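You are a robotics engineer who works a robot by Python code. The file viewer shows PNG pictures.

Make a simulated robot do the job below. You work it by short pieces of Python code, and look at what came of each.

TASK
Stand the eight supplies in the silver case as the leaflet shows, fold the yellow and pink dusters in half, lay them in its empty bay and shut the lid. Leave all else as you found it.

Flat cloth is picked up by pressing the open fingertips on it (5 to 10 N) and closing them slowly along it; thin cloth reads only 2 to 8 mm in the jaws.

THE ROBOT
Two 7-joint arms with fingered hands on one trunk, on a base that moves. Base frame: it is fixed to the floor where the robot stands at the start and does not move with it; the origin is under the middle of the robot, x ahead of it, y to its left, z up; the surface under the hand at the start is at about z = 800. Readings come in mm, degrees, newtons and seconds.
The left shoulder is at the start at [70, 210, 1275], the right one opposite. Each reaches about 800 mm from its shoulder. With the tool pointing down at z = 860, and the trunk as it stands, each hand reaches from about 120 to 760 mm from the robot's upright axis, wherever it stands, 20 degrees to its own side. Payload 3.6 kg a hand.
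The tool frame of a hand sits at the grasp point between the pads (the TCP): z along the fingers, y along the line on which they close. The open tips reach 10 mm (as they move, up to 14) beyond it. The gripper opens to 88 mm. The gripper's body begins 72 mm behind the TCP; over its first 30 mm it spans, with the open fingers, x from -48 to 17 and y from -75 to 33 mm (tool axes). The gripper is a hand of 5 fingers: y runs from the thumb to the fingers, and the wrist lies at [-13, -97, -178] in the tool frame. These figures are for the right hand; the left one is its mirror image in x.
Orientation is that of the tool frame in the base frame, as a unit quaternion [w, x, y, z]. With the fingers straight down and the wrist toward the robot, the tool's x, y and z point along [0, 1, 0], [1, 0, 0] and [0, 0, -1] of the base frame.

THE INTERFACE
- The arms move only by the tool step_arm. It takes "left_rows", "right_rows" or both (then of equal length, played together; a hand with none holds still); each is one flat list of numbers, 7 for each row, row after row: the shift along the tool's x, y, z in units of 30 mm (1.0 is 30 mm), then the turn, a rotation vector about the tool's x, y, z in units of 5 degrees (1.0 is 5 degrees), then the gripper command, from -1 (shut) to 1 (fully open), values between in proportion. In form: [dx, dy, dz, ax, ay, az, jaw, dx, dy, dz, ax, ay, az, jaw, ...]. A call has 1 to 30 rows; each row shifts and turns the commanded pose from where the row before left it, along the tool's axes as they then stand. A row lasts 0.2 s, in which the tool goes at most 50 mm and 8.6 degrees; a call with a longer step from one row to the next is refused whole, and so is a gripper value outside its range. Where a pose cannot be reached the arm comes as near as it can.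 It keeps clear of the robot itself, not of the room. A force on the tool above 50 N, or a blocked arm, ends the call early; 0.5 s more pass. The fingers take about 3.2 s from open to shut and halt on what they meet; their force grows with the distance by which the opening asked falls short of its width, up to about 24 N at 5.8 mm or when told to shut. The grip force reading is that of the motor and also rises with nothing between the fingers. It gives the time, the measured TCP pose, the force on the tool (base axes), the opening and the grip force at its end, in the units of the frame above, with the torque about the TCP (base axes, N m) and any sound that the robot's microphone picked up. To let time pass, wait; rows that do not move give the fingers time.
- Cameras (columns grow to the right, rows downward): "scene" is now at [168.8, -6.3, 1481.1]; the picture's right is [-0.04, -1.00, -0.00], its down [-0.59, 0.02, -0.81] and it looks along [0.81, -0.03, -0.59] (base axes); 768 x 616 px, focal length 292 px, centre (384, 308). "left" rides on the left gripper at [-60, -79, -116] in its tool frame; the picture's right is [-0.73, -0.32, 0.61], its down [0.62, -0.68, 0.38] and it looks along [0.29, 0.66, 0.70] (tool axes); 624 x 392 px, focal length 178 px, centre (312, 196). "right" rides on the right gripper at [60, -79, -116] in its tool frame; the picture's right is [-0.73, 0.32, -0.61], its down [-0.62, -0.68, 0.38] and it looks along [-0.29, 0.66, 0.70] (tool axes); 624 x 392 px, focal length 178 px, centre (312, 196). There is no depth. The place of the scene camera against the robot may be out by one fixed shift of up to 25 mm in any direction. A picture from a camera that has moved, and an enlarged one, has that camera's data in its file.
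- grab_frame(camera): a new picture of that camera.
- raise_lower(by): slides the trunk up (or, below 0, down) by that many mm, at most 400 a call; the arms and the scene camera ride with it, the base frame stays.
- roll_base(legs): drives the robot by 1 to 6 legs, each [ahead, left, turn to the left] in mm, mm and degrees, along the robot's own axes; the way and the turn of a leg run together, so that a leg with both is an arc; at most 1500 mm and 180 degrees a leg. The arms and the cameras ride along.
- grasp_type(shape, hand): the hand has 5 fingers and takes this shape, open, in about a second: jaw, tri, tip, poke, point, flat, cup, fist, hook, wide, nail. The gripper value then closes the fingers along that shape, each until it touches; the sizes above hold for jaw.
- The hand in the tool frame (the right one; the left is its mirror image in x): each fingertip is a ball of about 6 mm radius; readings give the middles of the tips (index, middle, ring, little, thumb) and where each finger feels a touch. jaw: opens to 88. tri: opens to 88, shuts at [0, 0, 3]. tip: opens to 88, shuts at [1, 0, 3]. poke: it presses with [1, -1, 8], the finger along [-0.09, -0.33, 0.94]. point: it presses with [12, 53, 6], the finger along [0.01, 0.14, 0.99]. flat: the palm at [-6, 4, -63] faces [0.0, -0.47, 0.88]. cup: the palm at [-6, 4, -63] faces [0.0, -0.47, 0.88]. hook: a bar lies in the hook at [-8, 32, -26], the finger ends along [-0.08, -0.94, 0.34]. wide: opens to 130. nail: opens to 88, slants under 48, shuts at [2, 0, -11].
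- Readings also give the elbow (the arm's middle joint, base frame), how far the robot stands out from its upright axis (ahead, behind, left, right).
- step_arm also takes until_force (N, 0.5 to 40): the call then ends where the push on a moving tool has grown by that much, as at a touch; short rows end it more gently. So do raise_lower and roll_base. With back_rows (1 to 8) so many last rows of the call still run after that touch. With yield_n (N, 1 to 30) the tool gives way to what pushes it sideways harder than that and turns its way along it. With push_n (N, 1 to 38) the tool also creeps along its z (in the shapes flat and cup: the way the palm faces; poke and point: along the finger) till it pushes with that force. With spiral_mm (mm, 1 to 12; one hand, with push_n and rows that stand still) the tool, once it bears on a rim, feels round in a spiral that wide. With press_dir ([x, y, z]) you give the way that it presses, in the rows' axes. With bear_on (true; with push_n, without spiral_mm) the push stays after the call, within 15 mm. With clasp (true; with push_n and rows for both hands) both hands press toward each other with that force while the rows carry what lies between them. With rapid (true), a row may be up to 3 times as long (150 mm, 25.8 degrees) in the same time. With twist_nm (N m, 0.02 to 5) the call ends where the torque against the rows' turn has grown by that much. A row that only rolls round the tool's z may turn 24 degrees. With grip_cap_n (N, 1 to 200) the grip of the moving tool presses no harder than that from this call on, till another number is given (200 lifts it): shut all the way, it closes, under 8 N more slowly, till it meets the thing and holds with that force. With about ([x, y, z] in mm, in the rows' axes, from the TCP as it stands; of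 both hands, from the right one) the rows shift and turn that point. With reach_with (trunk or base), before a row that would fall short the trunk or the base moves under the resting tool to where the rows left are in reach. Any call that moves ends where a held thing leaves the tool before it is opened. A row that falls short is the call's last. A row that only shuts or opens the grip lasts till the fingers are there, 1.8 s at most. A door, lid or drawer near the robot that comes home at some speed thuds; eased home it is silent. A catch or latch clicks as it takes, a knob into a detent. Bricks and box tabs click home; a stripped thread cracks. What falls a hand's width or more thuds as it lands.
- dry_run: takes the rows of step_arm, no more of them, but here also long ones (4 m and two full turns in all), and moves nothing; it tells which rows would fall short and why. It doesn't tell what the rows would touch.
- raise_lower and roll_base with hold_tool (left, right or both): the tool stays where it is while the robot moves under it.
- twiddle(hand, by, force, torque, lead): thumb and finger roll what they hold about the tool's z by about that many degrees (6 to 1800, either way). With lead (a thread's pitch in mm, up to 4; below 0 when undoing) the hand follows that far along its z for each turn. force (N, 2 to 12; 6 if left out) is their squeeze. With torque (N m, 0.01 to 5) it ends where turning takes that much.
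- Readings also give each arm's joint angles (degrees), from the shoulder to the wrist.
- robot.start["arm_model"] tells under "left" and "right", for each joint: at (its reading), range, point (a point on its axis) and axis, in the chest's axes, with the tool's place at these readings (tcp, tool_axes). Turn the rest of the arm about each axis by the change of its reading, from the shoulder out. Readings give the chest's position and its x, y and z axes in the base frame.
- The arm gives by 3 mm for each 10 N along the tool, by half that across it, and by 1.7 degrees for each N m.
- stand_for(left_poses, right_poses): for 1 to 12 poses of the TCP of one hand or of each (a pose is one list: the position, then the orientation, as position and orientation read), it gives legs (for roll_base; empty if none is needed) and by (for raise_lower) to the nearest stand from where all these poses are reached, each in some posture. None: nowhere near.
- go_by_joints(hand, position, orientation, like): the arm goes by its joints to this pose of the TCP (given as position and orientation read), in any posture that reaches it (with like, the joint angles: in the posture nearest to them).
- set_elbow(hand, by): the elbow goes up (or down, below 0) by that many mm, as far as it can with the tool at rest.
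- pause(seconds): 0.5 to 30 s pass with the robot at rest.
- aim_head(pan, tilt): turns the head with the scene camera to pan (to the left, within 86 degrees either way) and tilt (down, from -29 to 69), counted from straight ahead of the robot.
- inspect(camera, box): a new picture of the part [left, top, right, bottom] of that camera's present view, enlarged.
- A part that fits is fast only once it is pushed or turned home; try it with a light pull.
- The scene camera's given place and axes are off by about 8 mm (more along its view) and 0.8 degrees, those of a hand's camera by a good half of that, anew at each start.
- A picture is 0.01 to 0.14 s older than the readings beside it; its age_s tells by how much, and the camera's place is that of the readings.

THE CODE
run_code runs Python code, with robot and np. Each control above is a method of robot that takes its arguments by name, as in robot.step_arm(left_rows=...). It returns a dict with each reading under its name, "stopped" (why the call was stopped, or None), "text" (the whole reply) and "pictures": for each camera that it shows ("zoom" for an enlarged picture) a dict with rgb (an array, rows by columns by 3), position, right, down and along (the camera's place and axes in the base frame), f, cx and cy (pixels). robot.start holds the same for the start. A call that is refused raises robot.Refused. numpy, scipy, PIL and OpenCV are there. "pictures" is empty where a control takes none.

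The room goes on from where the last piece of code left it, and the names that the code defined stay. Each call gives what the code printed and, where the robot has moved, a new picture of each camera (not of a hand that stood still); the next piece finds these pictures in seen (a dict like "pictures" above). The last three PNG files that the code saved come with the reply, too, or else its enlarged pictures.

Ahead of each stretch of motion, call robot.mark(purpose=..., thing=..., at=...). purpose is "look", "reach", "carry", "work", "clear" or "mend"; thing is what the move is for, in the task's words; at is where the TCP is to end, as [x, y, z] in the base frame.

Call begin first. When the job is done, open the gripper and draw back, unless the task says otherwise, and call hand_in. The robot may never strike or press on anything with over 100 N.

Request:
begin()

```text
The code runs in /workdir/runs/start0.
time_s: 0.0
left_position: [561.5, 19.7, 1183.2]
left_orientation: [-0.001, 0.707, 0.708, -0.001]
left_contact_force: [0.0, 0.0, 0.0]
left_ft_torque: [0.0, 0.0, 0.0]
left_width: 87.8
left_finger_force: 0.0
left_shape: jaw
left_fingertips: [[-4.8, 48.6, 1.5], [9.0, 50.4, 2.2], [23.0, 50.4, -0.1], [36.3, 48.2, -16.0], [-0.5, -50.3, 0.6]]
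left_joint angles: [116.1, 21.5, -107.2, 97.3, -103.5, 70.7, -100.2]
left_elbow: [339.0, 297.0, 1398.0]
right_position: [320.5, -349.9, 1220.6]
right_orientation: [0.0, 0.707, 0.707, 0.0]
right_contact_force: [0.0, 0.0, 0.0]
right_ft_torque: [0.0, 0.0, 0.0]
right_width: 87.8
right_finger_force: 0.0
right_shape: jaw
right_fingertips: [[5.3, 49.8, 2.2], [-8.6, 49.7, 2.5], [-22.9, 50.0, 0.0], [-36.3, 48.8, -16.1], [-0.7, -50.6, 1.1]]
right_joint angles: [56.7, 123.9, -35.4, 142.7, 101.9, -58.3, 33.1]
right_elbow: [-48.0, -474.0, 1381.0]
trunk travel left (down, up): [-811.0, 129.0]
robot x, y, heading: [1.8, -1.1, -0.1]
stands out: [620.0, 270.0, 360.0, 550.0]
chest position: [2.4, -1.4, 1275.3]
chest axes: [[1.0, 0.0, -0.0018], [0.0, 1.0, 0.0011], [0.0018, -0.0011, 1.0]]
head pan, tilt: [-2.3, 36.0]
at 0 s; pictures: scene, right, left
```

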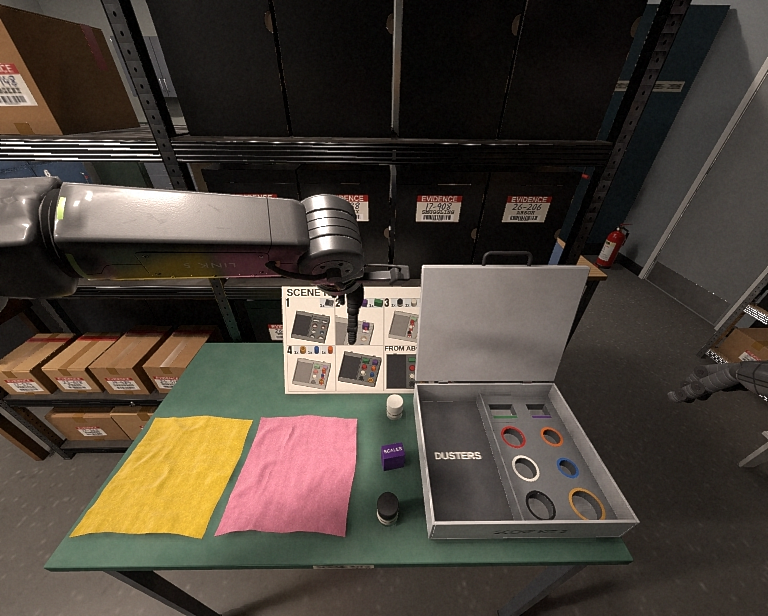

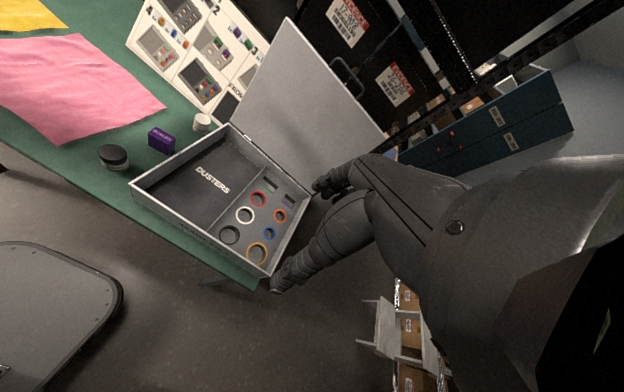

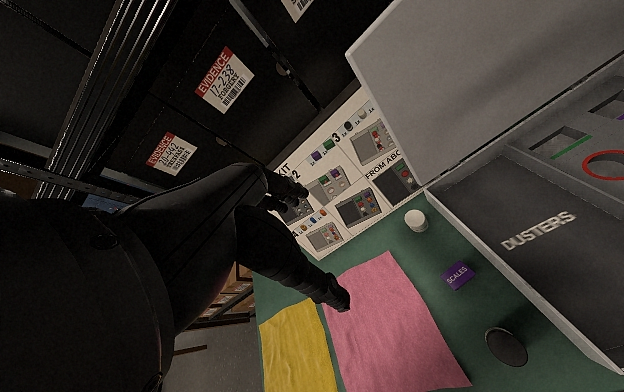

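```python
print(robot.start.keys())
print(robot.start['text'] if 'text' in robot.start else '')
print(robot.start['arm_model'])
import PIL.Image as I
def save(p,name):
    I.fromarray(np.asarray(p['rgb']).astype('uint8')).save(name)
a=robot.inspect(camera='scene',box=[275,275,435,400]); save(a['pictures']['zoom'],'a.png')
b=robot.inspect(camera='left',box=[265,85,435,265]); save(b['pictures']['zoom'],'b.png')
c=robot.inspect(camera='right',box=[115,0,285,135]); save(c['pictures']['zoom'],'c.png')
print({k:(v if k!='rgb' else v.shape) for k,v in a['pictures']['zoom'].items()})
print(a['text'])
```

```text
dict_keys(['stopped', 'text', 'time_s', 'left_position', 'left_orientation', 'left_contact_force', 'left_ft_torque', 'left_width', 'left_finger_force', 'left_shape', 'left_fingertips', 'left_joint angles', 'left_elbow', 'right_position', 'right_orientation', 'right_contact_force', 'right_ft_torque', 'right_width', 'right_finger_force', 'right_shape', 'right_fingertips', 'right_joint angles', 'right_elbow', 'trunk travel left (down, up)', 'robot x, y, heading', 'stands out', 'chest position', 'chest axes', 'head pan, tilt', 'pictures', 'arm_model'])
time_s: 0.0
left_position: [561.5, 19.7, 1183.2]
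left_orientation: [-0.001, 0.707, 0.708, -0.001]
left_contact_force: [0.0, 0.0, 0.0]
left_ft_torque: [0.0, 0.0, 0.0]
left_width: 87.8
left_finger_force: 0.0
left_shape: jaw
left_fingertips: [[-4.8, 48.6, 1.5], [9.0, 50.4, 2.2], [23.0, 50.4, -0.1], [36.3, 48.2, -16.0], [-0.5, -50.3, 0.6]]
left_joint angles: [116.1, 21.5, -107.2, 97.3, -103.5, 70.7, -100.2]
left_elbow: [339.0, 297.0, 1398.0]
right_position: [320.5, -349.9, 1220.6]
right_orientation: [0.0, 0.707, 0.707, 0.0]
right_contact_force: [0.0, 0.0, 0.0]
right_ft_torque: [0.0, 0.0, 0.0]
right_width: 87.8
right_finger_force: 0.0
right_shape: jaw
right_fingertips: [[5.3, 49.8, 2.2], [-8.6, 49.7, 2.5], [-22.9, 50.0, 0.0], [-36.3, 48.8, -16.1], [-0.7, -50.6, 1.1]]
right_joint angles: [56.7, 123.9, -35.4, 142.7, 101.9, -58.3, 33.1]
right_elbow: [-48.0, -474.0, 1381.0]
trunk travel left (down, up): [-811.0, 129.0]
robot x, y, heading: [1.8, -1.1, -0.1]
stands out: [620.0, 270.0, 360.0, 550.0]
chest position: [2.4, -1.4, 1275.3]
chest axes: [[1.0, 0.0, -0.0018], [0.0, 1.0, 0.0011], [0.0018, -0.0011, 1.0]]
head pan, tilt: [-2.3, 36.0]
{'left': {'at': [116.11, 21.49, -107.15, 97.33, -103.51, 70.7, -100.19], 'range': [[-66.0, 170.0], [-23.0, 147.0], [-147.0, 147.0], [2.0, 144.0], [-164.0, 164.0], [-81.0, 81.0], [-172.0, 172.0]], 'point': [[67.6, 143.8, 0.1], [67.6, 211.7, 0.0], [144.5, 245.5, 37.8], [336.7, 298.4, 122.9], [393.5, 219.1, 119.4], [459.7, 35.2, 87.6], [492.9, 35.1, 43.7]], 'axis': [[0.0, -1.0, 0.0011], [-0.4418, 0.001, 0.8971], [-0.8347, -0.3668, -0.4107], [0.3253, 0.2734, -0.9052], [-0.3341, 0.9288, 0.1605], [0.7842, 0.1795, 0.594], [-0.6039, 0.0008, 0.797]], 'slides': [False, False, False, False, False, False, False], 'tcp': [557.1, 22.3, -90.0], 'tool_axes': [[-0.0015, 1.0, -0.0022], [1.0, 0.0016, 0.0027], [0.0027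, -0.0022, -1.0]]}, 'right': {'at': [56.73, 123.86, -35.37, 142.69, 101.94, -58.29, 33.1], 'range': [[-66.0, 170.0], [-23.0, 147.0], [-147.0, 147.0], [2.0, 144.0], [-164.0, 164.0], [-81.0, 81.0], [-172.0, 172.0]], 'point': [[67.6, -140.9, 0.4], [67.6, -208.9, 0.5], [24.7, -285.3, 28.6], [-50.7, -472.9, 106.5], [43.2, -451.7, 122.7], [218.5, -359.6, 125.0], [251.7, -359.6, 81.2]], 'axis': [[0.0, -1.0, 0.0011], [-0.547, -0.0009, -0.8371], [-0.4664, -0.8301, 0.3057], [-0.2502, 0.4552, 0.8545], [0.8852, 0.465, 0.0115], [0.4354, -0.8371, 0.3313], [0.6046, -0.0008, -0.7965]], 'slides': [False, False, False, False, False, False, False], 'tcp': [316.0, -347.2, -52.5], 'tool_axes': [[-0.0005, 1.0, -0.0014], [1.0, 0.0005, 0.0035], [0.0035, -0.0014, -1.0]]}}
{'position': array([ 168.8,   -6.3, 1481.1]), 'right': array([-0.0393, -0.9992, -0.001 ]), 'down': array([-0.5892,  0.024 , -0.8076]), 'along': array([ 0.807 , -0.0311, -0.5897]), 'f': 1402.6, 'cx': 523.2, 'cy': 166.4, 'age_s': 0.042, 'rgb': (616, 768, 3)}
4.80 times; it has an f, cx and cy of its own
at 0 s; pictures: a.png, b.png, c.png
```

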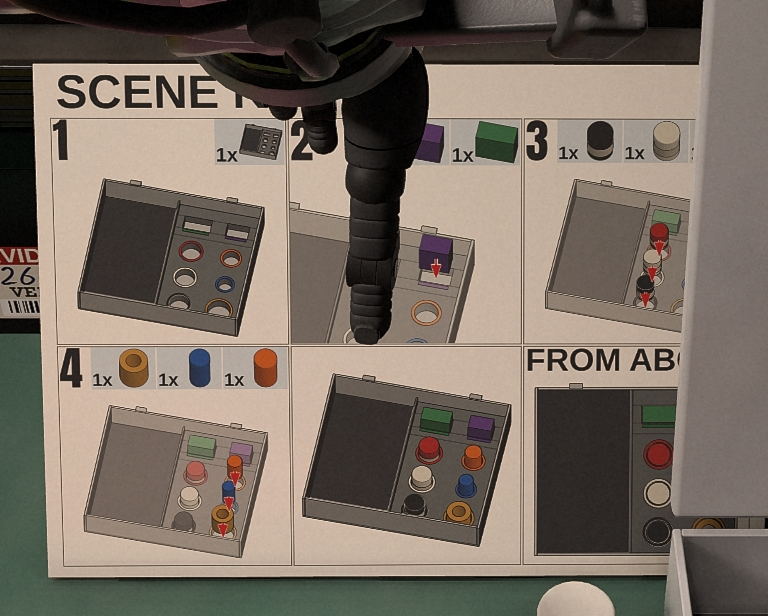

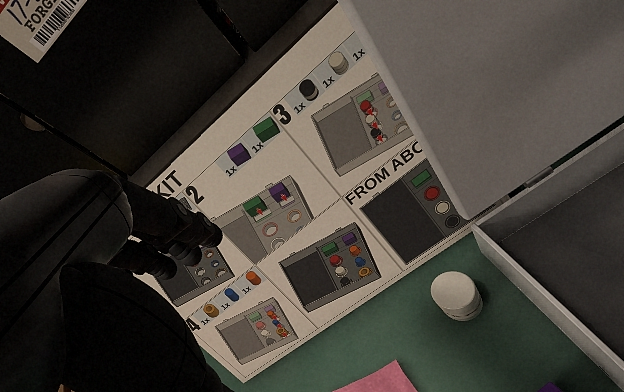

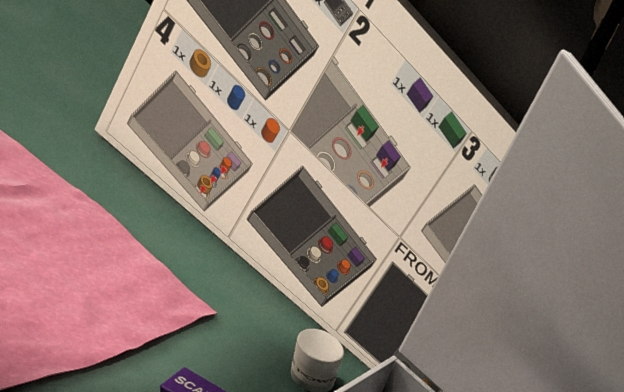

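```python
a=robot.inspect(camera='scene',box=[400,360,650,560]); save(a['pictures']['zoom'],'a.png'); Z1=a['pictures']['zoom']
b=robot.inspect(camera='scene',box=[320,380,470,540]); save(b['pictures']['zoom'],'b.png'); Z2=b['pictures']['zoom']
c=robot.inspect(camera='scene',box=[500,190,700,350]); save(c['pictures']['zoom'],'c.png')
S0=robot.start['pictures']
```

```text
at 0 s; pictures: a.png, b.png, c.png
```

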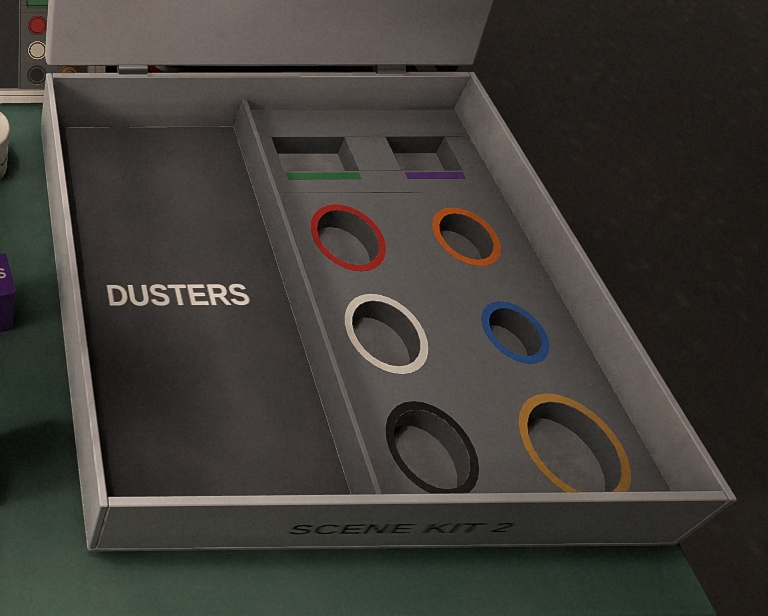

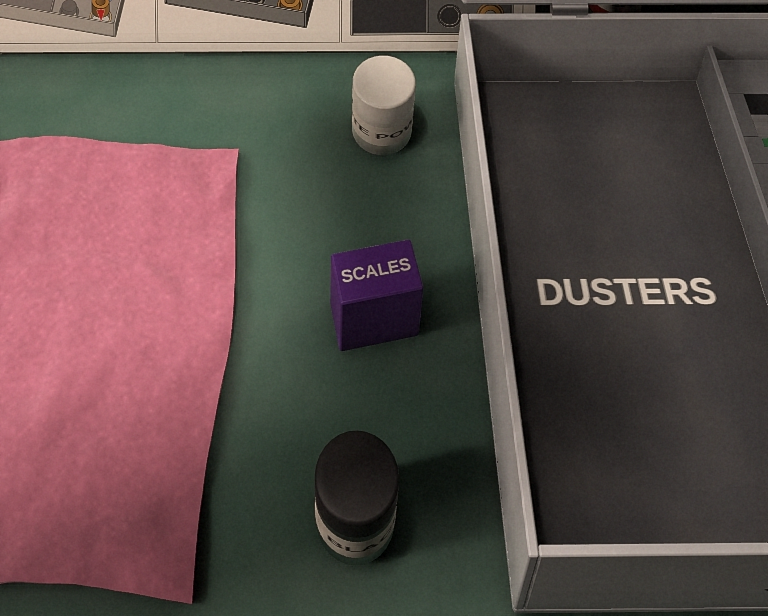

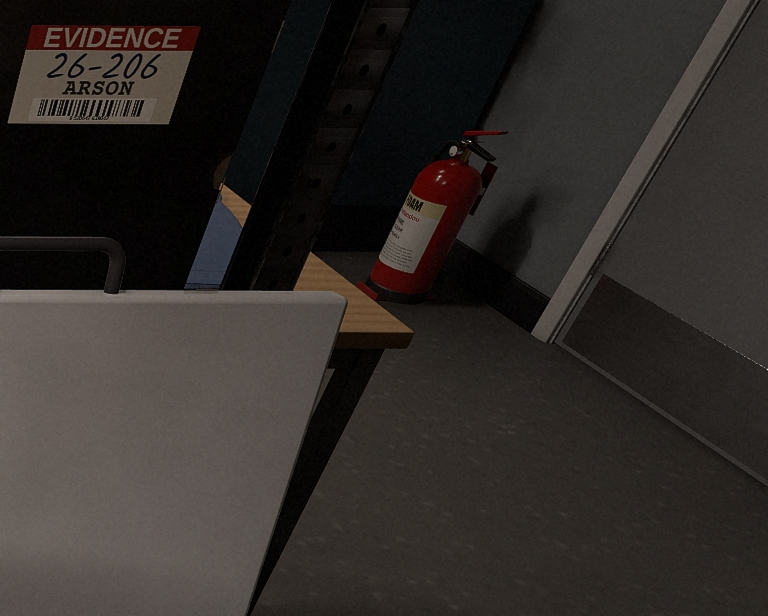

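```python
a=robot.inspect(camera='scene',box=[410,340,570,420]); save(a['pictures']['zoom'],'a.png')
b=robot.inspect(camera='right',box=[200,0,420,220]); save(b['pictures']['zoom'],'b.png')
c=robot.inspect(camera='right',box=[330,250,480,392]); save(c['pictures']['zoom'],'c.png')
```

```text
at 0 s; pictures: a.png, b.png, c.png
```

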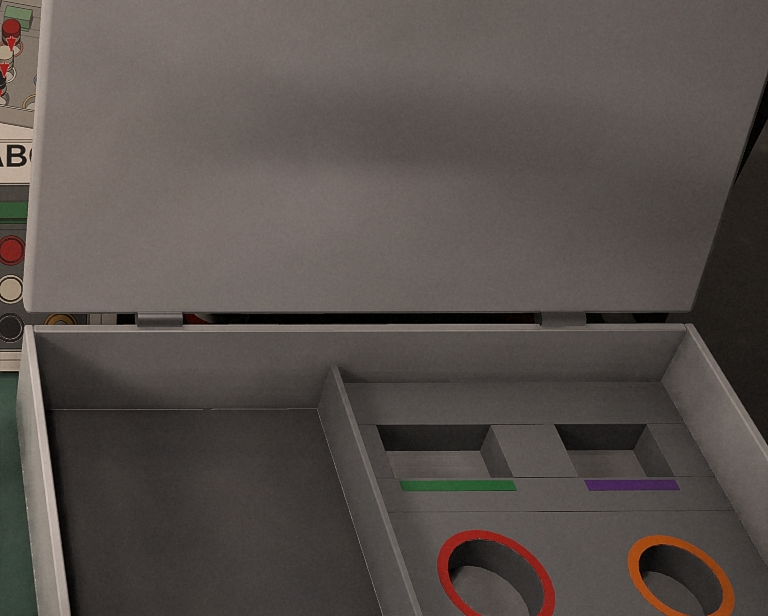

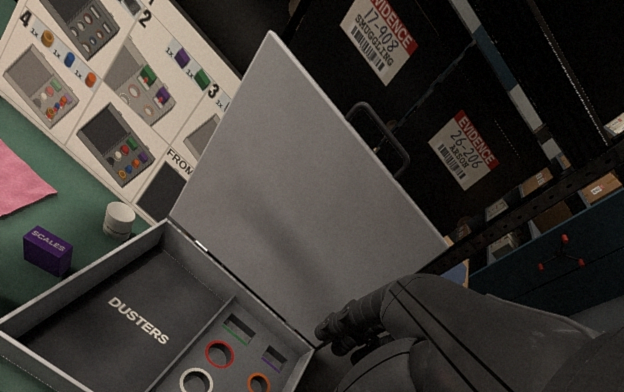

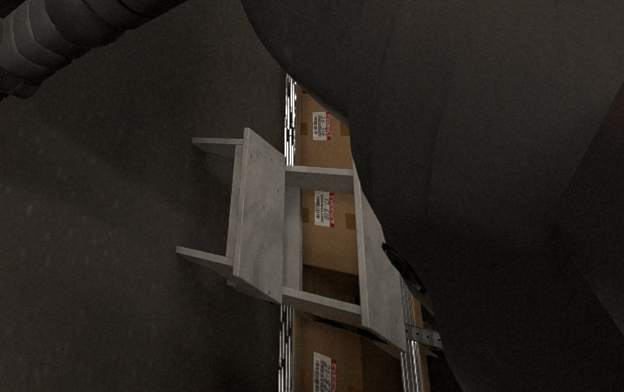

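```python
robot.mark(purpose='look',thing='the other five supplies',at=[320.5,-349.9,1220.6])
r=robot.aim_head(pan=-75,tilt=28); HR=r['pictures'].get('scene') or robot.grab_frame(camera='scene')['pictures']['scene']; save(HR,'a.png')
print(r['text'])
```

```text
time_s: 1.9
left_position: [561.8, 19.5, 1183.4]
left_orientation: [-0.001, 0.707, 0.708, 0.0]
left_contact_force: [-0.2, -0.3, 0.2]
left_ft_torque: [0.04, -0.01, 0.02]
left_width: 87.8
left_finger_force: 0.0
left_shape: jaw
left_fingertips: [[-4.8, 48.6, 1.5], [9.0, 50.4, 2.2], [23.0, 50.4, -0.1], [36.3, 48.2, -16.0], [-0.5, -50.3, 0.6]]
left_joint angles: [116.1, 21.4, -107.1, 97.1, -103.4, 70.8, -100.4]
left_elbow: [339.0, 296.0, 1398.0]
right_position: [320.9, -350.0, 1220.8]
right_orientation: [-0.001, 0.707, 0.707, 0.0]
right_contact_force: [0.0, -0.2, 0.1]
right_ft_torque: [0.03, 0.01, 0.01]
right_width: 87.8
right_finger_force: 0.1
right_shape: jaw
right_fingertips: [[5.3, 49.8, 2.2], [-8.6, 49.7, 2.5], [-22.9, 50.0, 0.0], [-36.3, 48.8, -16.1], [-0.7, -50.6, 1.1]]
right_joint angles: [56.6, 123.7, -35.3, 142.5, 102.0, -58.4, 33.1]
right_elbow: [-47.0, -475.0, 1381.0]
trunk travel left (down, up): [-811.0, 129.0]
robot x, y, heading: [1.8, -1.1, -0.1]
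stands out: [630.0, 270.0, 360.0, 550.0]
chest position: [2.3, -1.5, 1275.3]
chest axes: [[1.0, 0.0, -0.0018], [0.0, 1.0, 0.0012], [0.0018, -0.0012, 1.0]]
head pan, tilt: [-74.9, 28.1]
at 2 s; pictures: scene, a.png
```

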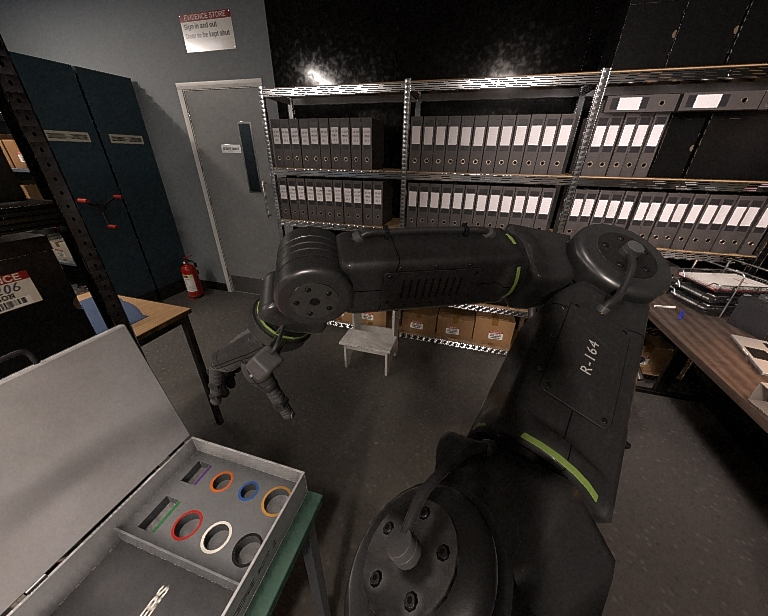

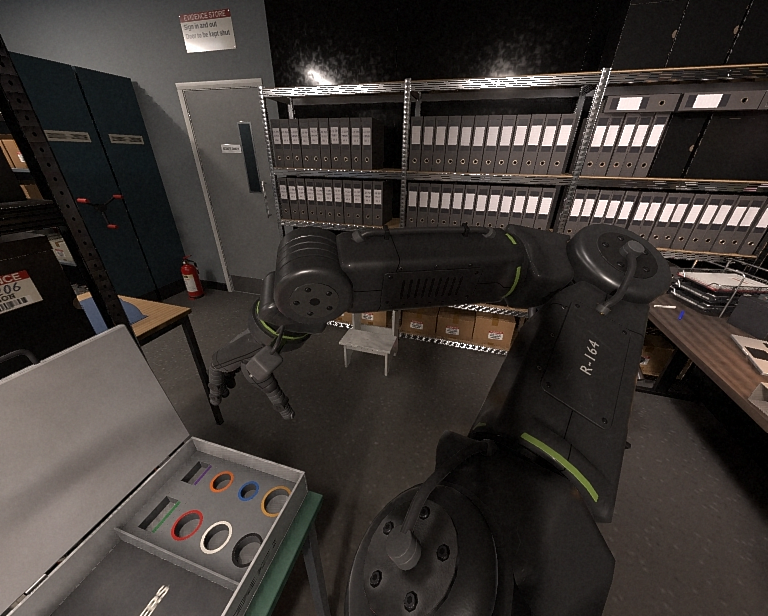

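```python
a=robot.inspect(camera='scene',box=[630,240,768,440]); save(a['pictures']['zoom'],'a.png')
b=robot.inspect(camera='scene',box=[50,250,230,400]); save(b['pictures']['zoom'],'b.png')
r=robot.aim_head(pan=80,tilt=28); HL=r['pictures'].get('scene') or robot.grab_frame(camera='scene')['pictures']['scene']
```

```text
at 5 s; pictures: scene, a.png, b.png
```

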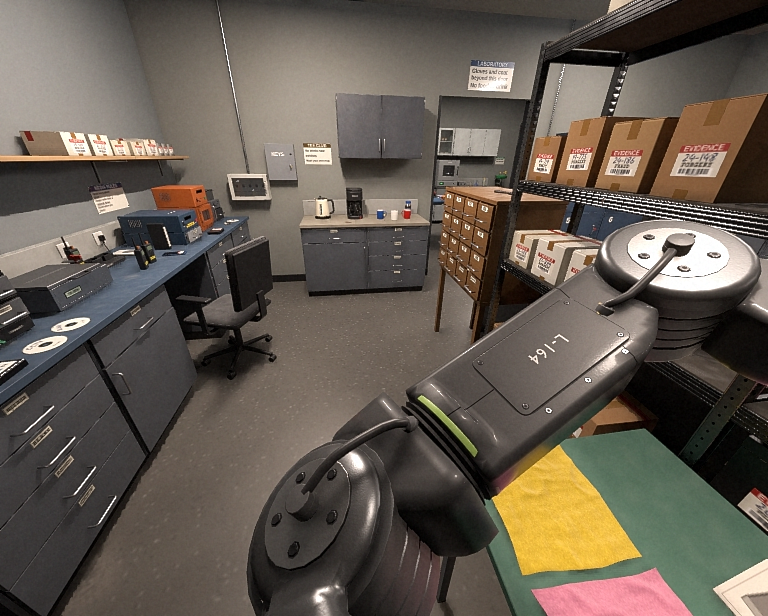

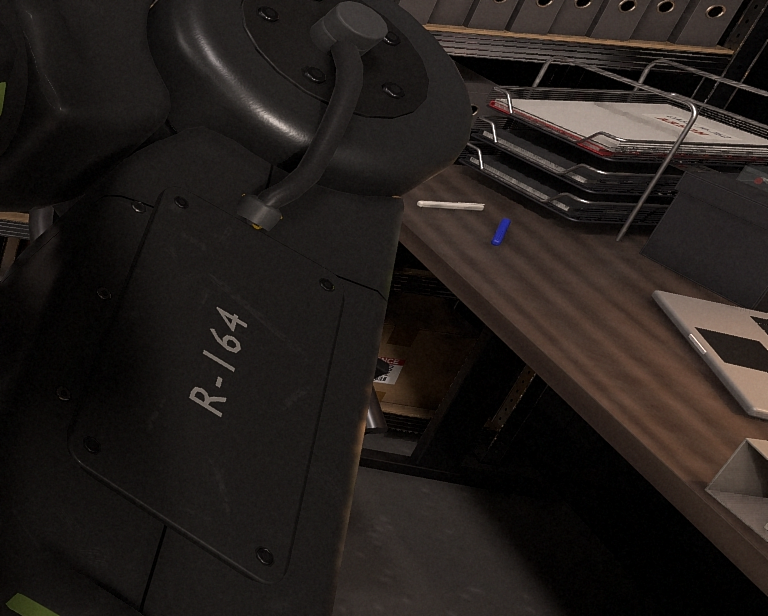

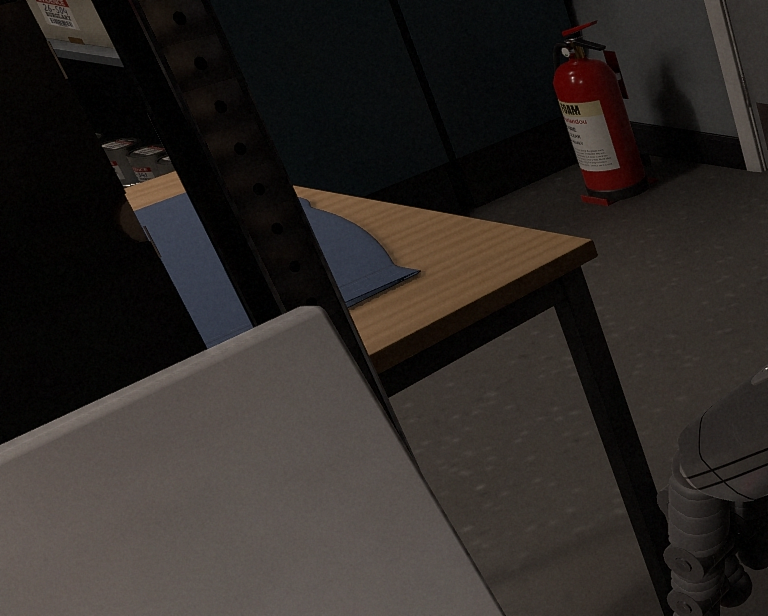

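```python
a=robot.inspect(camera='scene',box=[290,170,450,260]); save(a['pictures']['zoom'],'a.png')
b=robot.inspect(camera='scene',box=[0,170,260,390]); save(b['pictures']['zoom'],'b.png')
c=robot.inspect(camera='scene',box=[420,120,620,300]); save(c['pictures']['zoom'],'c.png')
```

```text
at 5 s; pictures: a.png, b.png, c.png
```

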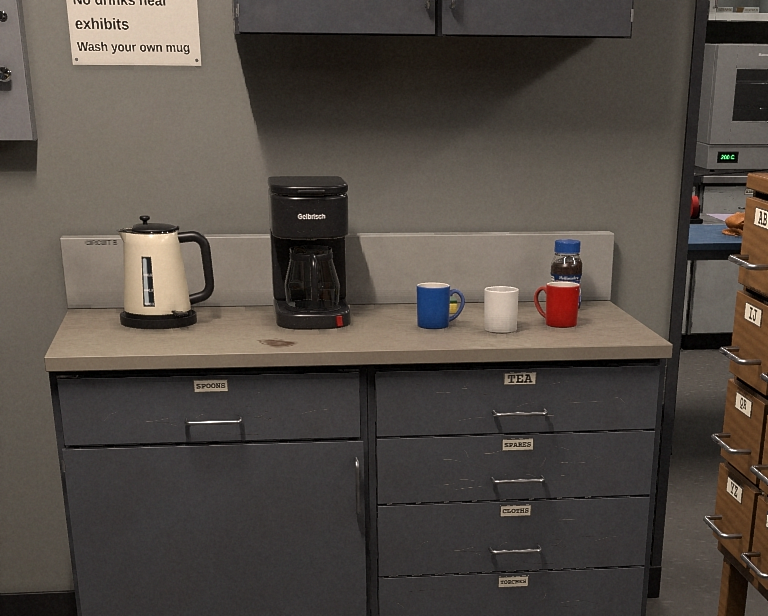

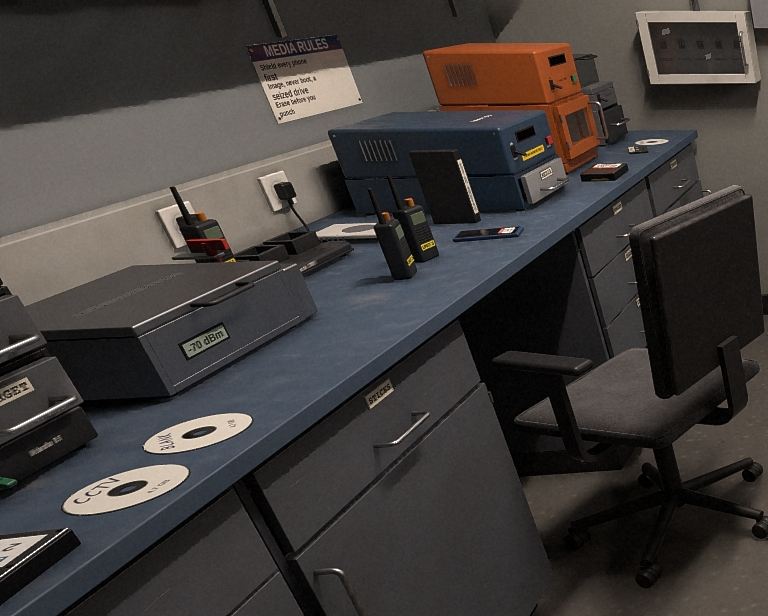

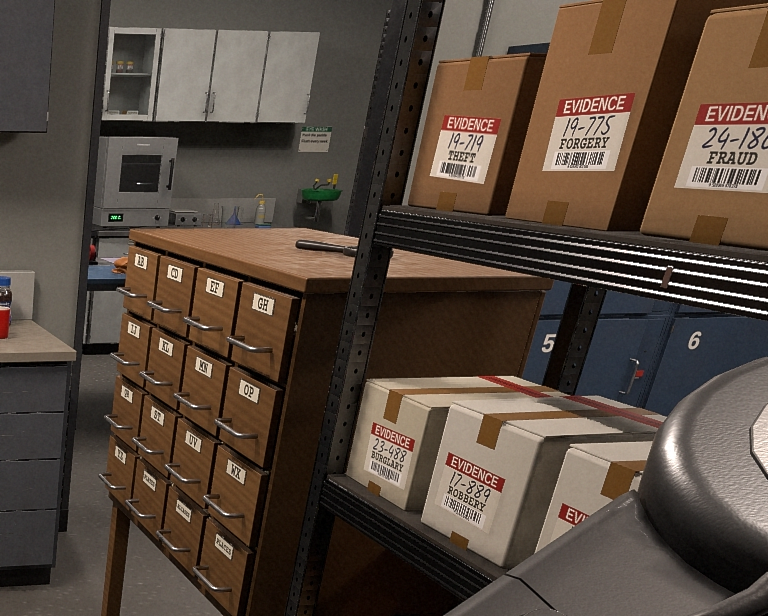

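```python
r=robot.aim_head(pan=-12,tilt=45); H0=r['pictures'].get('scene') or robot.grab_frame(camera='scene')['pictures']['scene']
def ray(p,u,v):
    d=np.array(p['along'])+np.array(p['right'])*(u-p['cx'])/p['f']+np.array(p['down'])*(v-p['cy'])/p['f']
    return np.array(p['position'],float),d/np.linalg.norm(d)
def hit(p,u,v,z):
    o,d=ray(p,u,v); return o+d*(z-o[2])/d[2]
def proj(p,X):
    X=np.array(X,float)-np.array(p['position']); z=X@np.array(p['along'])
    return np.array([p['cx']+p['f']*(X@np.array(p['right']))/z,p['cy']+p['f']*(X@np.array(p['down']))/z])
def tri(*obs):
    A=np.zeros((3,3));b=np.zeros(3);R=[]
    for p,u,v in obs:
        o,d=ray(p,u,v);M=np.eye(3)-np.outer(d,d);A+=M;b+=M@o;R.append((o,M))
    X=np.linalg.solve(A,b)
    return X.round(1),[round(float(np.linalg.norm(M@(X-o))),1) for o,M in R]
def bright(p,name,g=0.55):
    I.fromarray((255*(np.asarray(p['rgb'])/255.)**g).astype('uint8')).save(name)
np.set_printoptions(precision=1,suppress=True)
c=proj(H0,hit(S0['scene'],485,383,880)); print(c)
a=robot.inspect(camera='scene',box=[int(c[0]-85),int(c[1]-40),int(c[0]+5),int(c[1]+32)]); bright(a['pictures']['zoom'],'a.png')
a=robot.inspect(camera='scene',box=[int(c[0]-5),int(c[1]-40),int(c[0]+85),int(c[1]+32)]); bright(a['pictures']['zoom'],'b.png')
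a=robot.inspect(camera='left',box=[400,70,624,230]); bright(a['pictures']['zoom'],'c.png')
```

```text
[440.3 318.9]
at 7 s; pictures: scene, a.png, b.png, c.png
```

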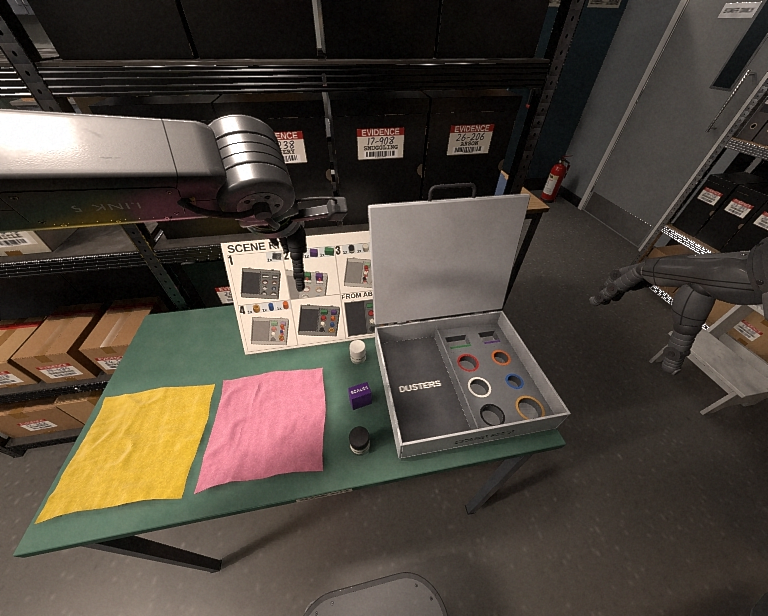

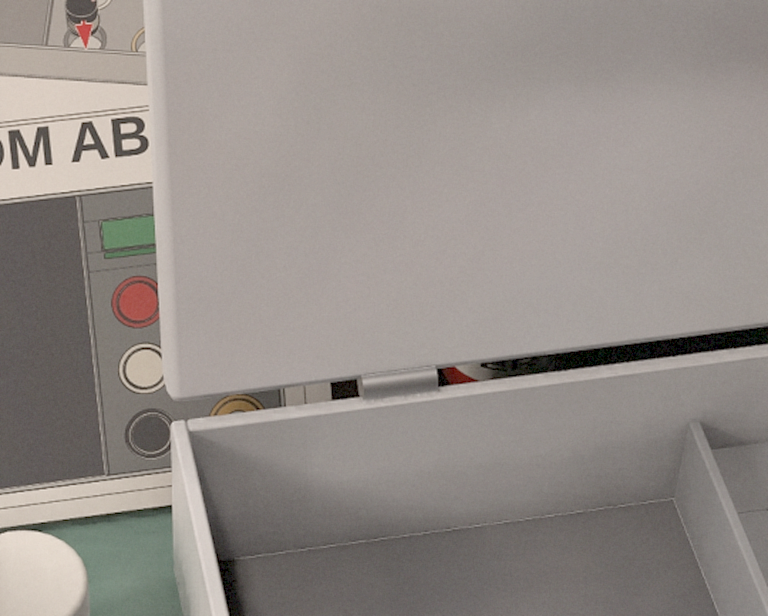

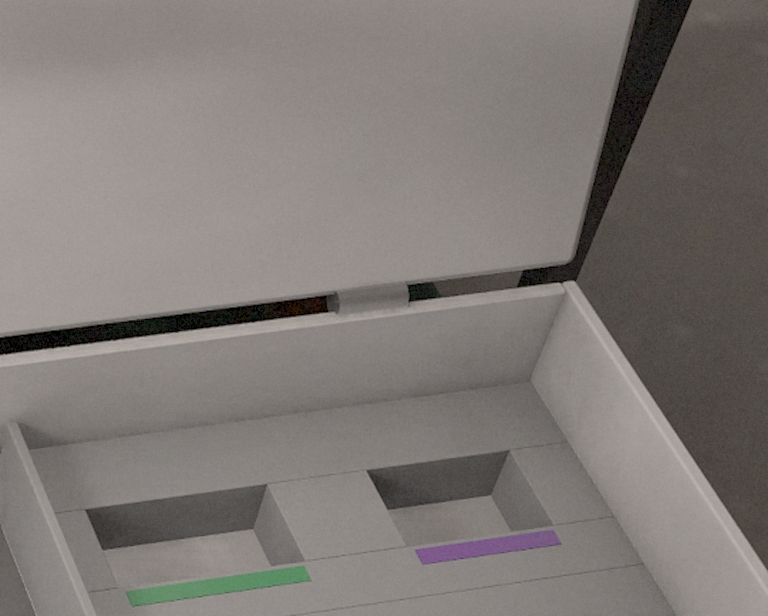

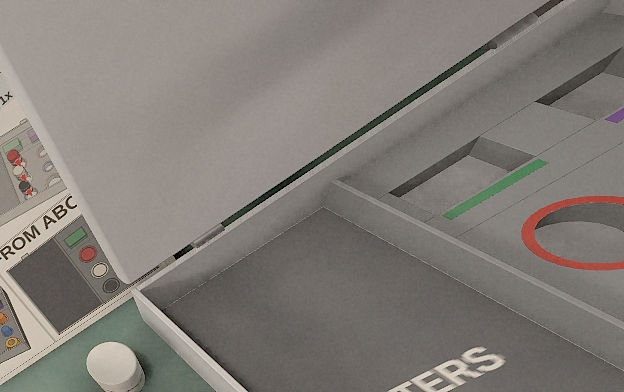

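```python
s=S0['scene'];R=S0['right'];L=S0['left']
for k in S0: print(k,{a:b for a,b in S0[k].items() if a!='rgb'})
print('lidTL',tri((s,422,265),(R,288,17),(L,346,53)))
print('lidTR',tri((s,589,266),(R,386,141)))
print('backL',tri((s,415,384),(R,229,123),(L,424,190)))
print('frontL',tri((s,433,525),(R,129,184)))
print('frontR',tri((s,639,522),(R,271,277)))
print('white top',tri((s,395,401),(R,202,118),(L,414,218)))
print('black top',tri((s,387.5,503),(R,113,154),(L,506,347)))
print('purple top',tri((s,393,450),(R,162,136),(L,457,275)))
print('red ring',tri((s,513,437),(R,258,199)))
print('yellow ring',tri((s,587,504),(R,257,253)))
print('pink far right',tri((s,357.5,419),(R,167,108),(L,388,250)))
print('pink near right',tri((s,346,536),(R,52,145),(L,472,385)))
for n,(u,v) in dict(tabFL=(44,569),tabFR=(633,561),tabBL=(205,343),leafL=(285,393),leafR=(414,392)).items(): print(n,hit(s,u,v,800))
```

```text
scene {'position': array([ 168.8,   -6.3, 1481.1]), 'right': array([-0., -1., -0.]), 'down': array([-0.6,  0. , -0.8]), 'along': array([ 0.8, -0. , -0.6]), 'f': 292.2, 'cx': 384.0, 'cy': 308.0, 'age_s': 0.042}
right {'position': array([ 241.7, -289.4, 1337.1]), 'right': array([ 0.3, -0.7,  0.6]), 'down': array([-0.7, -0.6, -0.4]), 'along': array([ 0.7, -0.3, -0.7]), 'f': 177.9, 'cx': 312.0, 'cy': 196.0, 'age_s': 0.021}
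left {'position': array([ 482.9,  -40.4, 1299.4]), 'right': array([-0.3, -0.7, -0.6]), 'down': array([-0.7,  0.6, -0.4]), 'along': array([ 0.7,  0.3, -0.7]), 'f': 177.9, 'cx': 312.0, 'cy': 196.0, 'age_s': 0.045}
lidTL (array([ 743.7, -117.1, 1182.3]), [7.0, 4.2, 3.1])
lidTR (array([ 723.6, -479.3, 1178.6]), [2.2, 2.2])
backL (array([ 677. , -113.1,  868.4]), [10.0, 9.9, 3.0])
frontL (array([ 370.9, -102.2,  851.2]), [9.5, 9.5])
frontR (array([ 364.6, -487.1,  841.1]), [10.7, 10.7])
white top (array([641. , -56.1, 848.9]), [9.5, 7.3, 4.1])
black top (array([410. , -28. , 839.6]), [8.6, 8.1, 5.2])
purple top (array([514.2, -44.3, 842.9]), [8.7, 8.0, 4.1])
red ring (array([ 550.4, -333. ,  818.7]), [9.8, 9.8])
yellow ring (array([ 405.6, -424.2,  817.2]), [10.7, 10.7])
pink far right (array([630.6,  43.6, 790.4]), [8.8, 8.3, 2.9])
pink near right (array([373.2,  56. , 798.9]), [7.9, 7.2, 5.3])
tabFL [338.5 593.2 800. ]
tabFR [ 307.9 -461.4  800. ]
tabBL [924.1 573.6 800. ]
leafL [705.  253.5 800. ]
leafR [ 693.8 -111.4  800. ]
at 7 s; pictures: none, as the robot has not moved
```

```python
from scipy.spatial.transform import Rotation as Rot
import cv2
np.set_printoptions(precision=2,suppress=True)
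def Q2R(q): return Rot.from_quat([q[1],q[2],q[3],q[0]]).as_matrix()
def R2Q(R):
    q=Rot.from_matrix(R).as_quat(); return [float(q[3]),float(q[0]),float(q[1]),float(q[2])]
ST=dict(r)
def tips(h,st=None):
    st=st or ST
    return np.array(st[h+'_position'])+np.array(st[h+'_fingertips'])@Q2R(st[h+'_orientation']).T
def zoom(cam,box,name=None,g=0.7):
    p=robot.inspect(camera=cam,box=[int(round(x)) for x in box])['pictures']['zoom']; p['cam']=cam
    p['head']=ST['robot x, y, heading'][2]
    if name: bright(p,name,g)
    return p
def overlay(p,pts,name,g=0.6,labels=None):
    im=(255*(np.asarray(p['rgb'])/255.)**g).astype('uint8').copy()
    for i,X in enumerate(pts):
        u,v=proj(p,X); cv2.drawMarker(im,(int(round(u)),int(round(v))),(0,255,0),cv2.MARKER_CROSS,9,1)
        if labels: cv2.putText(im,str(labels[i]),(int(u)+5,int(v)-5),0,0.4,(255,255,0),1)
    I.fromarray(im).save(name)
zl=zoom('scene',[245,220,373,322]); overlay(zl,tips('left'),'a.png',labels='imrlt')
zr=zoom('scene',[580,265,720,385]); overlay(zr,tips('right'),'b.png',labels='imrlt')
zc=zoom('scene',[340,290,580,470],'c.png')
```

```text
at 7 s; pictures: a.png, b.png, c.png
```

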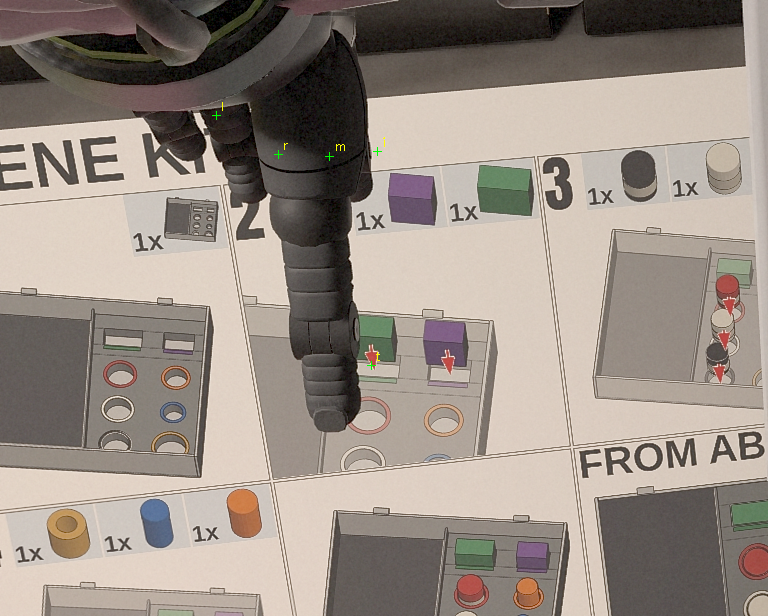

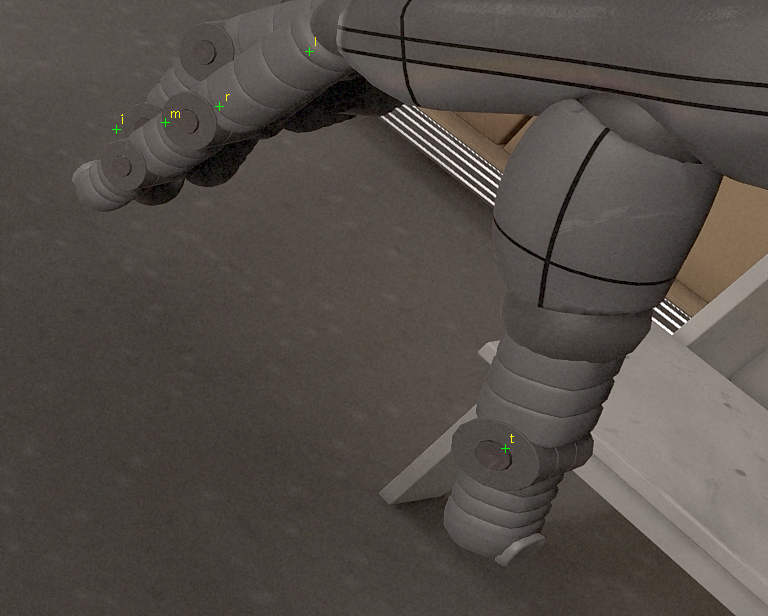

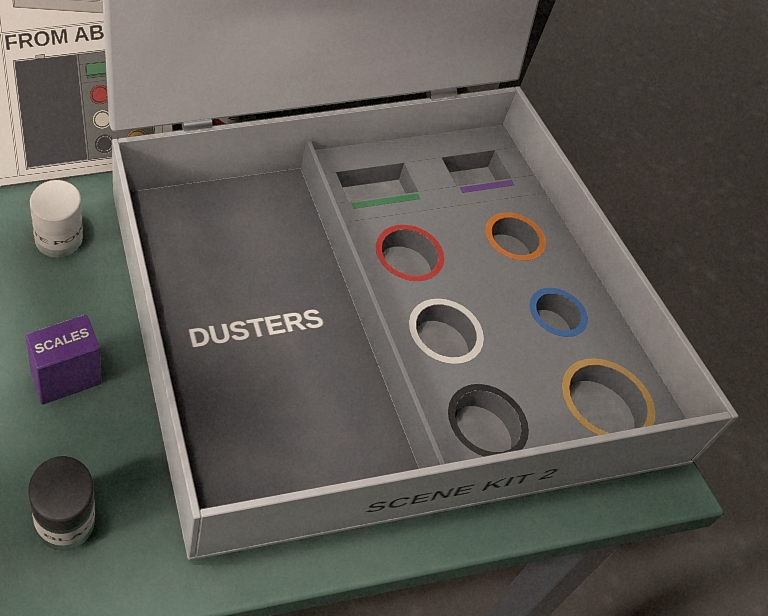

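```python
zR1=zoom('right',[190,160,350,300]); overlay(zR1,tips('right'),'a.png',labels='imrlt')
zR2=zoom('right',[90,95,250,200],'b.png')
zL1=zoom('left',[380,180,624,392],'c.png',0.5)
```

```text
at 7 s; pictures: a.png, b.png, c.png
```

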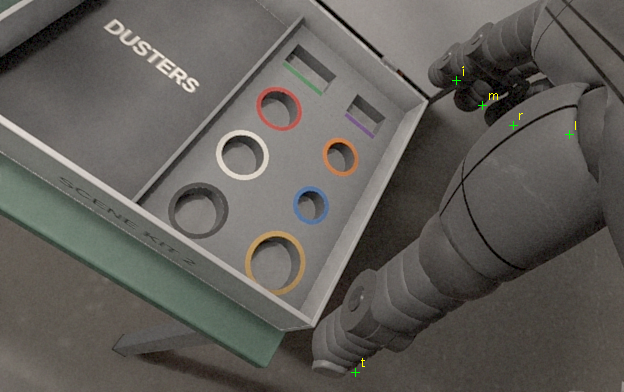

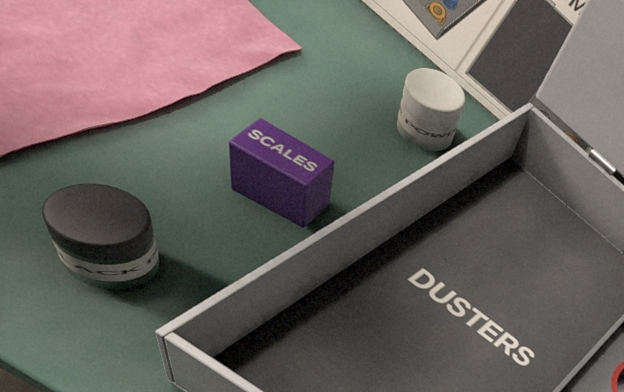

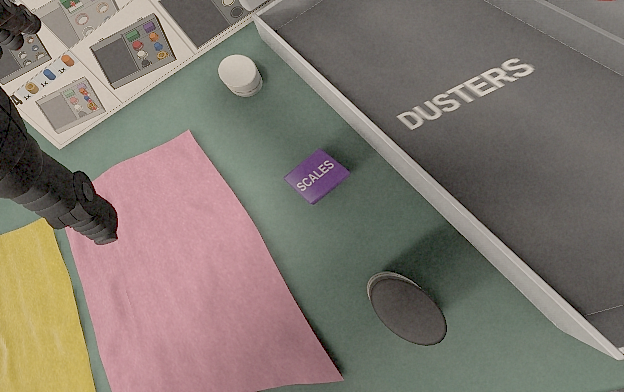

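```python
from scipy.optimize import least_squares
for p,c in [(s,'scene'),(R,'right'),(L,'left'),(Z1,'scene'),(Z2,'scene'),(H0,'scene')]: p['cam']=c; p['head']=-0.1
CAL={'scene':np.zeros(9),'left':np.zeros(6),'right':np.zeros(6)}
def cor(p,cal=None):
    cal=cal or CAL
    c=cal[p['cam']]
    M=np.array([p['right'],p['down'],p['along']],float).T
    U,_,Vt=np.linalg.svd(M); M=U@Vt
    pos=np.array(p['position'],float)+M@c[3:6]
    if p['cam']=='scene': pos=pos+Rot.from_euler('z',p['head'],degrees=True).apply(c[6:9])
    M=M@Rot.from_rotvec(np.radians(c[:3])).as_matrix()
    q=dict(p); q.update(position=pos,right=M[:,0],down=M[:,1],along=M[:,2]); return q
def ringfit(p,name,roi=None):
    im=np.asarray(p['rgb']).astype('uint8'); hsv=cv2.cvtColor(im,cv2.COLOR_RGB2HSV).astype(int)
    H,S,V=hsv[...,0],hsv[...,1],hsv[...,2]
    m={'red':((H<5)|(H>172))&(S>130)&(V>50),'orange':(H>=6)&(H<14)&(S>140)&(V>50),'yellow':(H>=14)&(H<25)&(S>120)&(V>50),'blue':(H>98)&(H<120)&(S>100)&(V>35)}[name]
    m=m.astype('uint8')
    if roi is not None:
        k=np.zeros_like(m);k[roi[1]:roi[3],roi[0]:roi[2]]=1;m*=k
    cs,_=cv2.findContours(m,cv2.RETR_EXTERNAL,cv2.CHAIN_APPROX_NONE)
    c=max(cs,key=lambda c:cv2.contourArea(cv2.convexHull(c)))
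    return cv2.fitEllipse(c),c[:,0,:]
for nm in ['red','orange','blue','yellow']:
    print(nm,[np.round(ringfit(p,nm,roi)[0][0],1) for p,roi in [(zc,[330,150,700,460]),(Z1,[260,150,700,500]),(zR1,None)]])
OBS={}
def ob(n,*o): OBS.setdefault(n,[]).extend(o)
ob('cBL',(zc,113,141),(zR2,531,103),(zL1,252,14),(Z1,47,73),(Z2,462,15))
ob('cFL',(zc,197,511),(zR2,156,333),(Z1,98,499),(Z2,533,547))
ob('cFR',(zc,738,415),(zR1,313,328),(Z1,737,497))
ob('cBR',(zc,519,88),(zR1,428,101),(Z1,473,73))
ob('pFarL',(zc,26,333),(Z2,331,254),(zR2,261,118),(zL1,284,179))
ob('pFarR',(zc,88,315),(Z2,411,240),(zR2,334,150),(zL1,320,150))
ob('pNearR',(zc,100,348),(Z2,422,288),(zR2,305,179),(zL1,350,173))
ob('pNearL',(zc,36,369),(Z2,340,304),(zR2,229,141),(zL1,313,204))
ob('whiteTop',(zc,55,203),(Z2,383,82),(zR2,434,91),(zL1,238,72))
ob('blackTop',(zc,62,485),(Z2,356,477),(zR2,97,214),(zL1,408,311))
ob('pinkFR',(Z2,238,149),(zR2,302,49),(zL1,190,130))
ob('pinkNR',(Z2,192,603),(zL1,343,379),(R,52,145))
for nm in ['red','orange','blue']:
    ob('r_'+nm,*[(p,*ringfit(p,nm,roi)[0][0]) for p,roi in [(zc,[330,150,700,460]),(Z1,[260,150,700,500]),(zR1,None)]])
ob('r_white',(zc,446.5,330.5),(Z1,386.5,333.5),(zR1,242.5,155))
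ob('lidTL',(s,422,265),(R,288,17),(L,346,53))
KN=[]
tl,tr=tips('left'),tips('right')
KN+=[(zl,331,408,tl[4],1.5),(zl,245,185,tl[2],1.5),(zl,186,141,tl[3],1.5),(zl,353,181,tl[0],1.5),(zr,493,520,tr[4],2),(zr,100,186,tr[0],1.5),(zr,158,180,tr[1],2),(zR1,335,357,tr[4],2),(zR1,445,72,tr[0],1.5),(zR1,470,97,tr[1],2),(zL1,103,228,tl[4],2)]
PTS={}
def BA(verbose=True,extra=None):
    names=[n for n in OBS if len(OBS[n])>=2]
    x0=np.concatenate([CAL['scene'],CAL['left'],CAL['right']]+[PTS.get(n,tri(*[(cor(p),u,v) for p,u,v in OBS[n]])[0]) for n in names])
    def unpack(x): return {'scene':x[:9],'left':x[9:15],'right':x[15:21]},{n:x[21+3*i:24+3*i] for i,n in enumerate(names)}
    def f(x,det=False):
        cal,P=unpack(x); r=[]; cache={}; D={}
        def cc(p):
            if id(p) not in cache: cache[id(p)]=cor(p,cal)
            return cache[id(p)]
        for n in names:
            for p,u,v in OBS[n]:
                q=cc(p); z=abs((P[n]-q['position'])@q['along'])
                e=(proj(q,P[n])-[u,v])*z/q['f']; sg=np.hypot(0.6,1.0*z/q['f'])
                r+=list(e/sg); D.setdefault(n,[]).append(round(float(np.linalg.norm(e)),1))
        for p,u,v,X,sg in KN:
            q=cc(p); z=(X-q['position'])@q['along']; e=(proj(q,X)-[u,v])*z/q['f']; r+=list(e/sg); D.setdefault('KN',[]).append(round(float(np.linalg.norm(e)),1))
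        r+=list(cal['scene']/np.array([.5,.5,.5,4,4,7,12,12,12]))+list(cal['left']/np.array([.3,.3,.3,2.5,2.5,4]))+list(cal['right']/np.array([.3,.3,.3,2.5,2.5,4]))
        if extra: r+=list(extra(P))
        return D if det else np.array(r)
    sol=least_squares(f,x0,loss='soft_l1',f_scale=2)
    cal,P=unpack(sol.x); CAL.update(cal); PTS.update(P); D=f(sol.x,True)
    if verbose:
        for k in CAL: print(k,CAL[k])
        for n in names: print(n,P[n].round(1),D[n])
        print(D['KN'])
def extra(P):
    r=[]
    for g,sg in [(['cBL','cFL','cFR','cBR'],0.7),(['pFarL','pFarR','pNearR','pNearL'],0.7),(['r_red','r_orange','r_blue','r_white'],0.5)]:
        z=np.array([P[n][2] for n in g]); r+=list((z-z.mean())/sg)
    return r
BA(extra=extra)
```

```text
red [array([409.5, 252.4]), array([347.8, 237.3]), array([278.6, 108.3])]
orange [array([515.1, 236.1]), array([466.1, 236.5]), array([340. , 156.6])]
blue [array([558.2, 311.8]), array([514.9, 332.1]), array([310.5, 204.8])]
yellow [array([607.8, 399.1]), array([573.9, 447.7]), array([274.9, 262.5])]
scene [ 0.67 -0.1  -0.68  2.84  2.7  -1.17 10.41 -8.28  0.65]
left [-0.04  0.17 -0.13 -0.69 -5.72  1.66]
right [-0.09  0.04 -0.19  3.76  2.61 -1.43]
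cBL [ 680.3 -119.4  877.7] [1.0, 0.8, 2.3, 0.3, 0.8]
cFL [ 372.5 -114.3  878.3] [1.4, 2.8, 2.5, 1.0]
cFR [ 363.2 -478.5  878.2] [0.3, 0.9, 0.6]
cBR [ 671.3 -483.   878.2] [0.6, 1.2, 0.1]
pFarL [527.  -27.3 854.7] [0.9, 0.5, 1.2, 1.3]
pFarR [534.2 -72.9 855.2] [0.9, 0.8, 6.7, 1.5]
pNearR [506.3 -77.2 855. ] [0.9, 0.8, 3.0, 0.6]
pNearL [498.3 -32.  854.6] [1.2, 0.8, 1.1, 1.2]
whiteTop [643.3 -64.1 853.3] [0.5, 1.4, 0.7, 0.8]
blackTop [413.1 -37.1 854.8] [1.5, 1.0, 0.3, 0.3]
pinkFR [629.7  33.1 803.8] [0.8, 0.5, 1.0]
pinkNR [378.4  45.9 805.6] [1.0, 1.1, 8.1]
r_red [ 550.3 -337.6  837.4] [0.2, 0.1, 0.1]
r_orange [ 548.6 -428.7  837.4] [0.1, 0.1, 0.4]
r_blue [ 477.2 -427.5  837.4] [0.2, 0.2, 0.7]
r_white [ 478.8 -336.9  837.4] [0.2, 0.3, 0.5]
lidTL [ 748.8 -121.8 1185.5] [1.6, 1.0, 0.4]
[1.5, 0.9, 1.4, 1.4, 1.2, 1.2, 1.2, 1.0, 0.4, 0.5, 2.0]
at 7 s; pictures: none, as the robot has not moved
```

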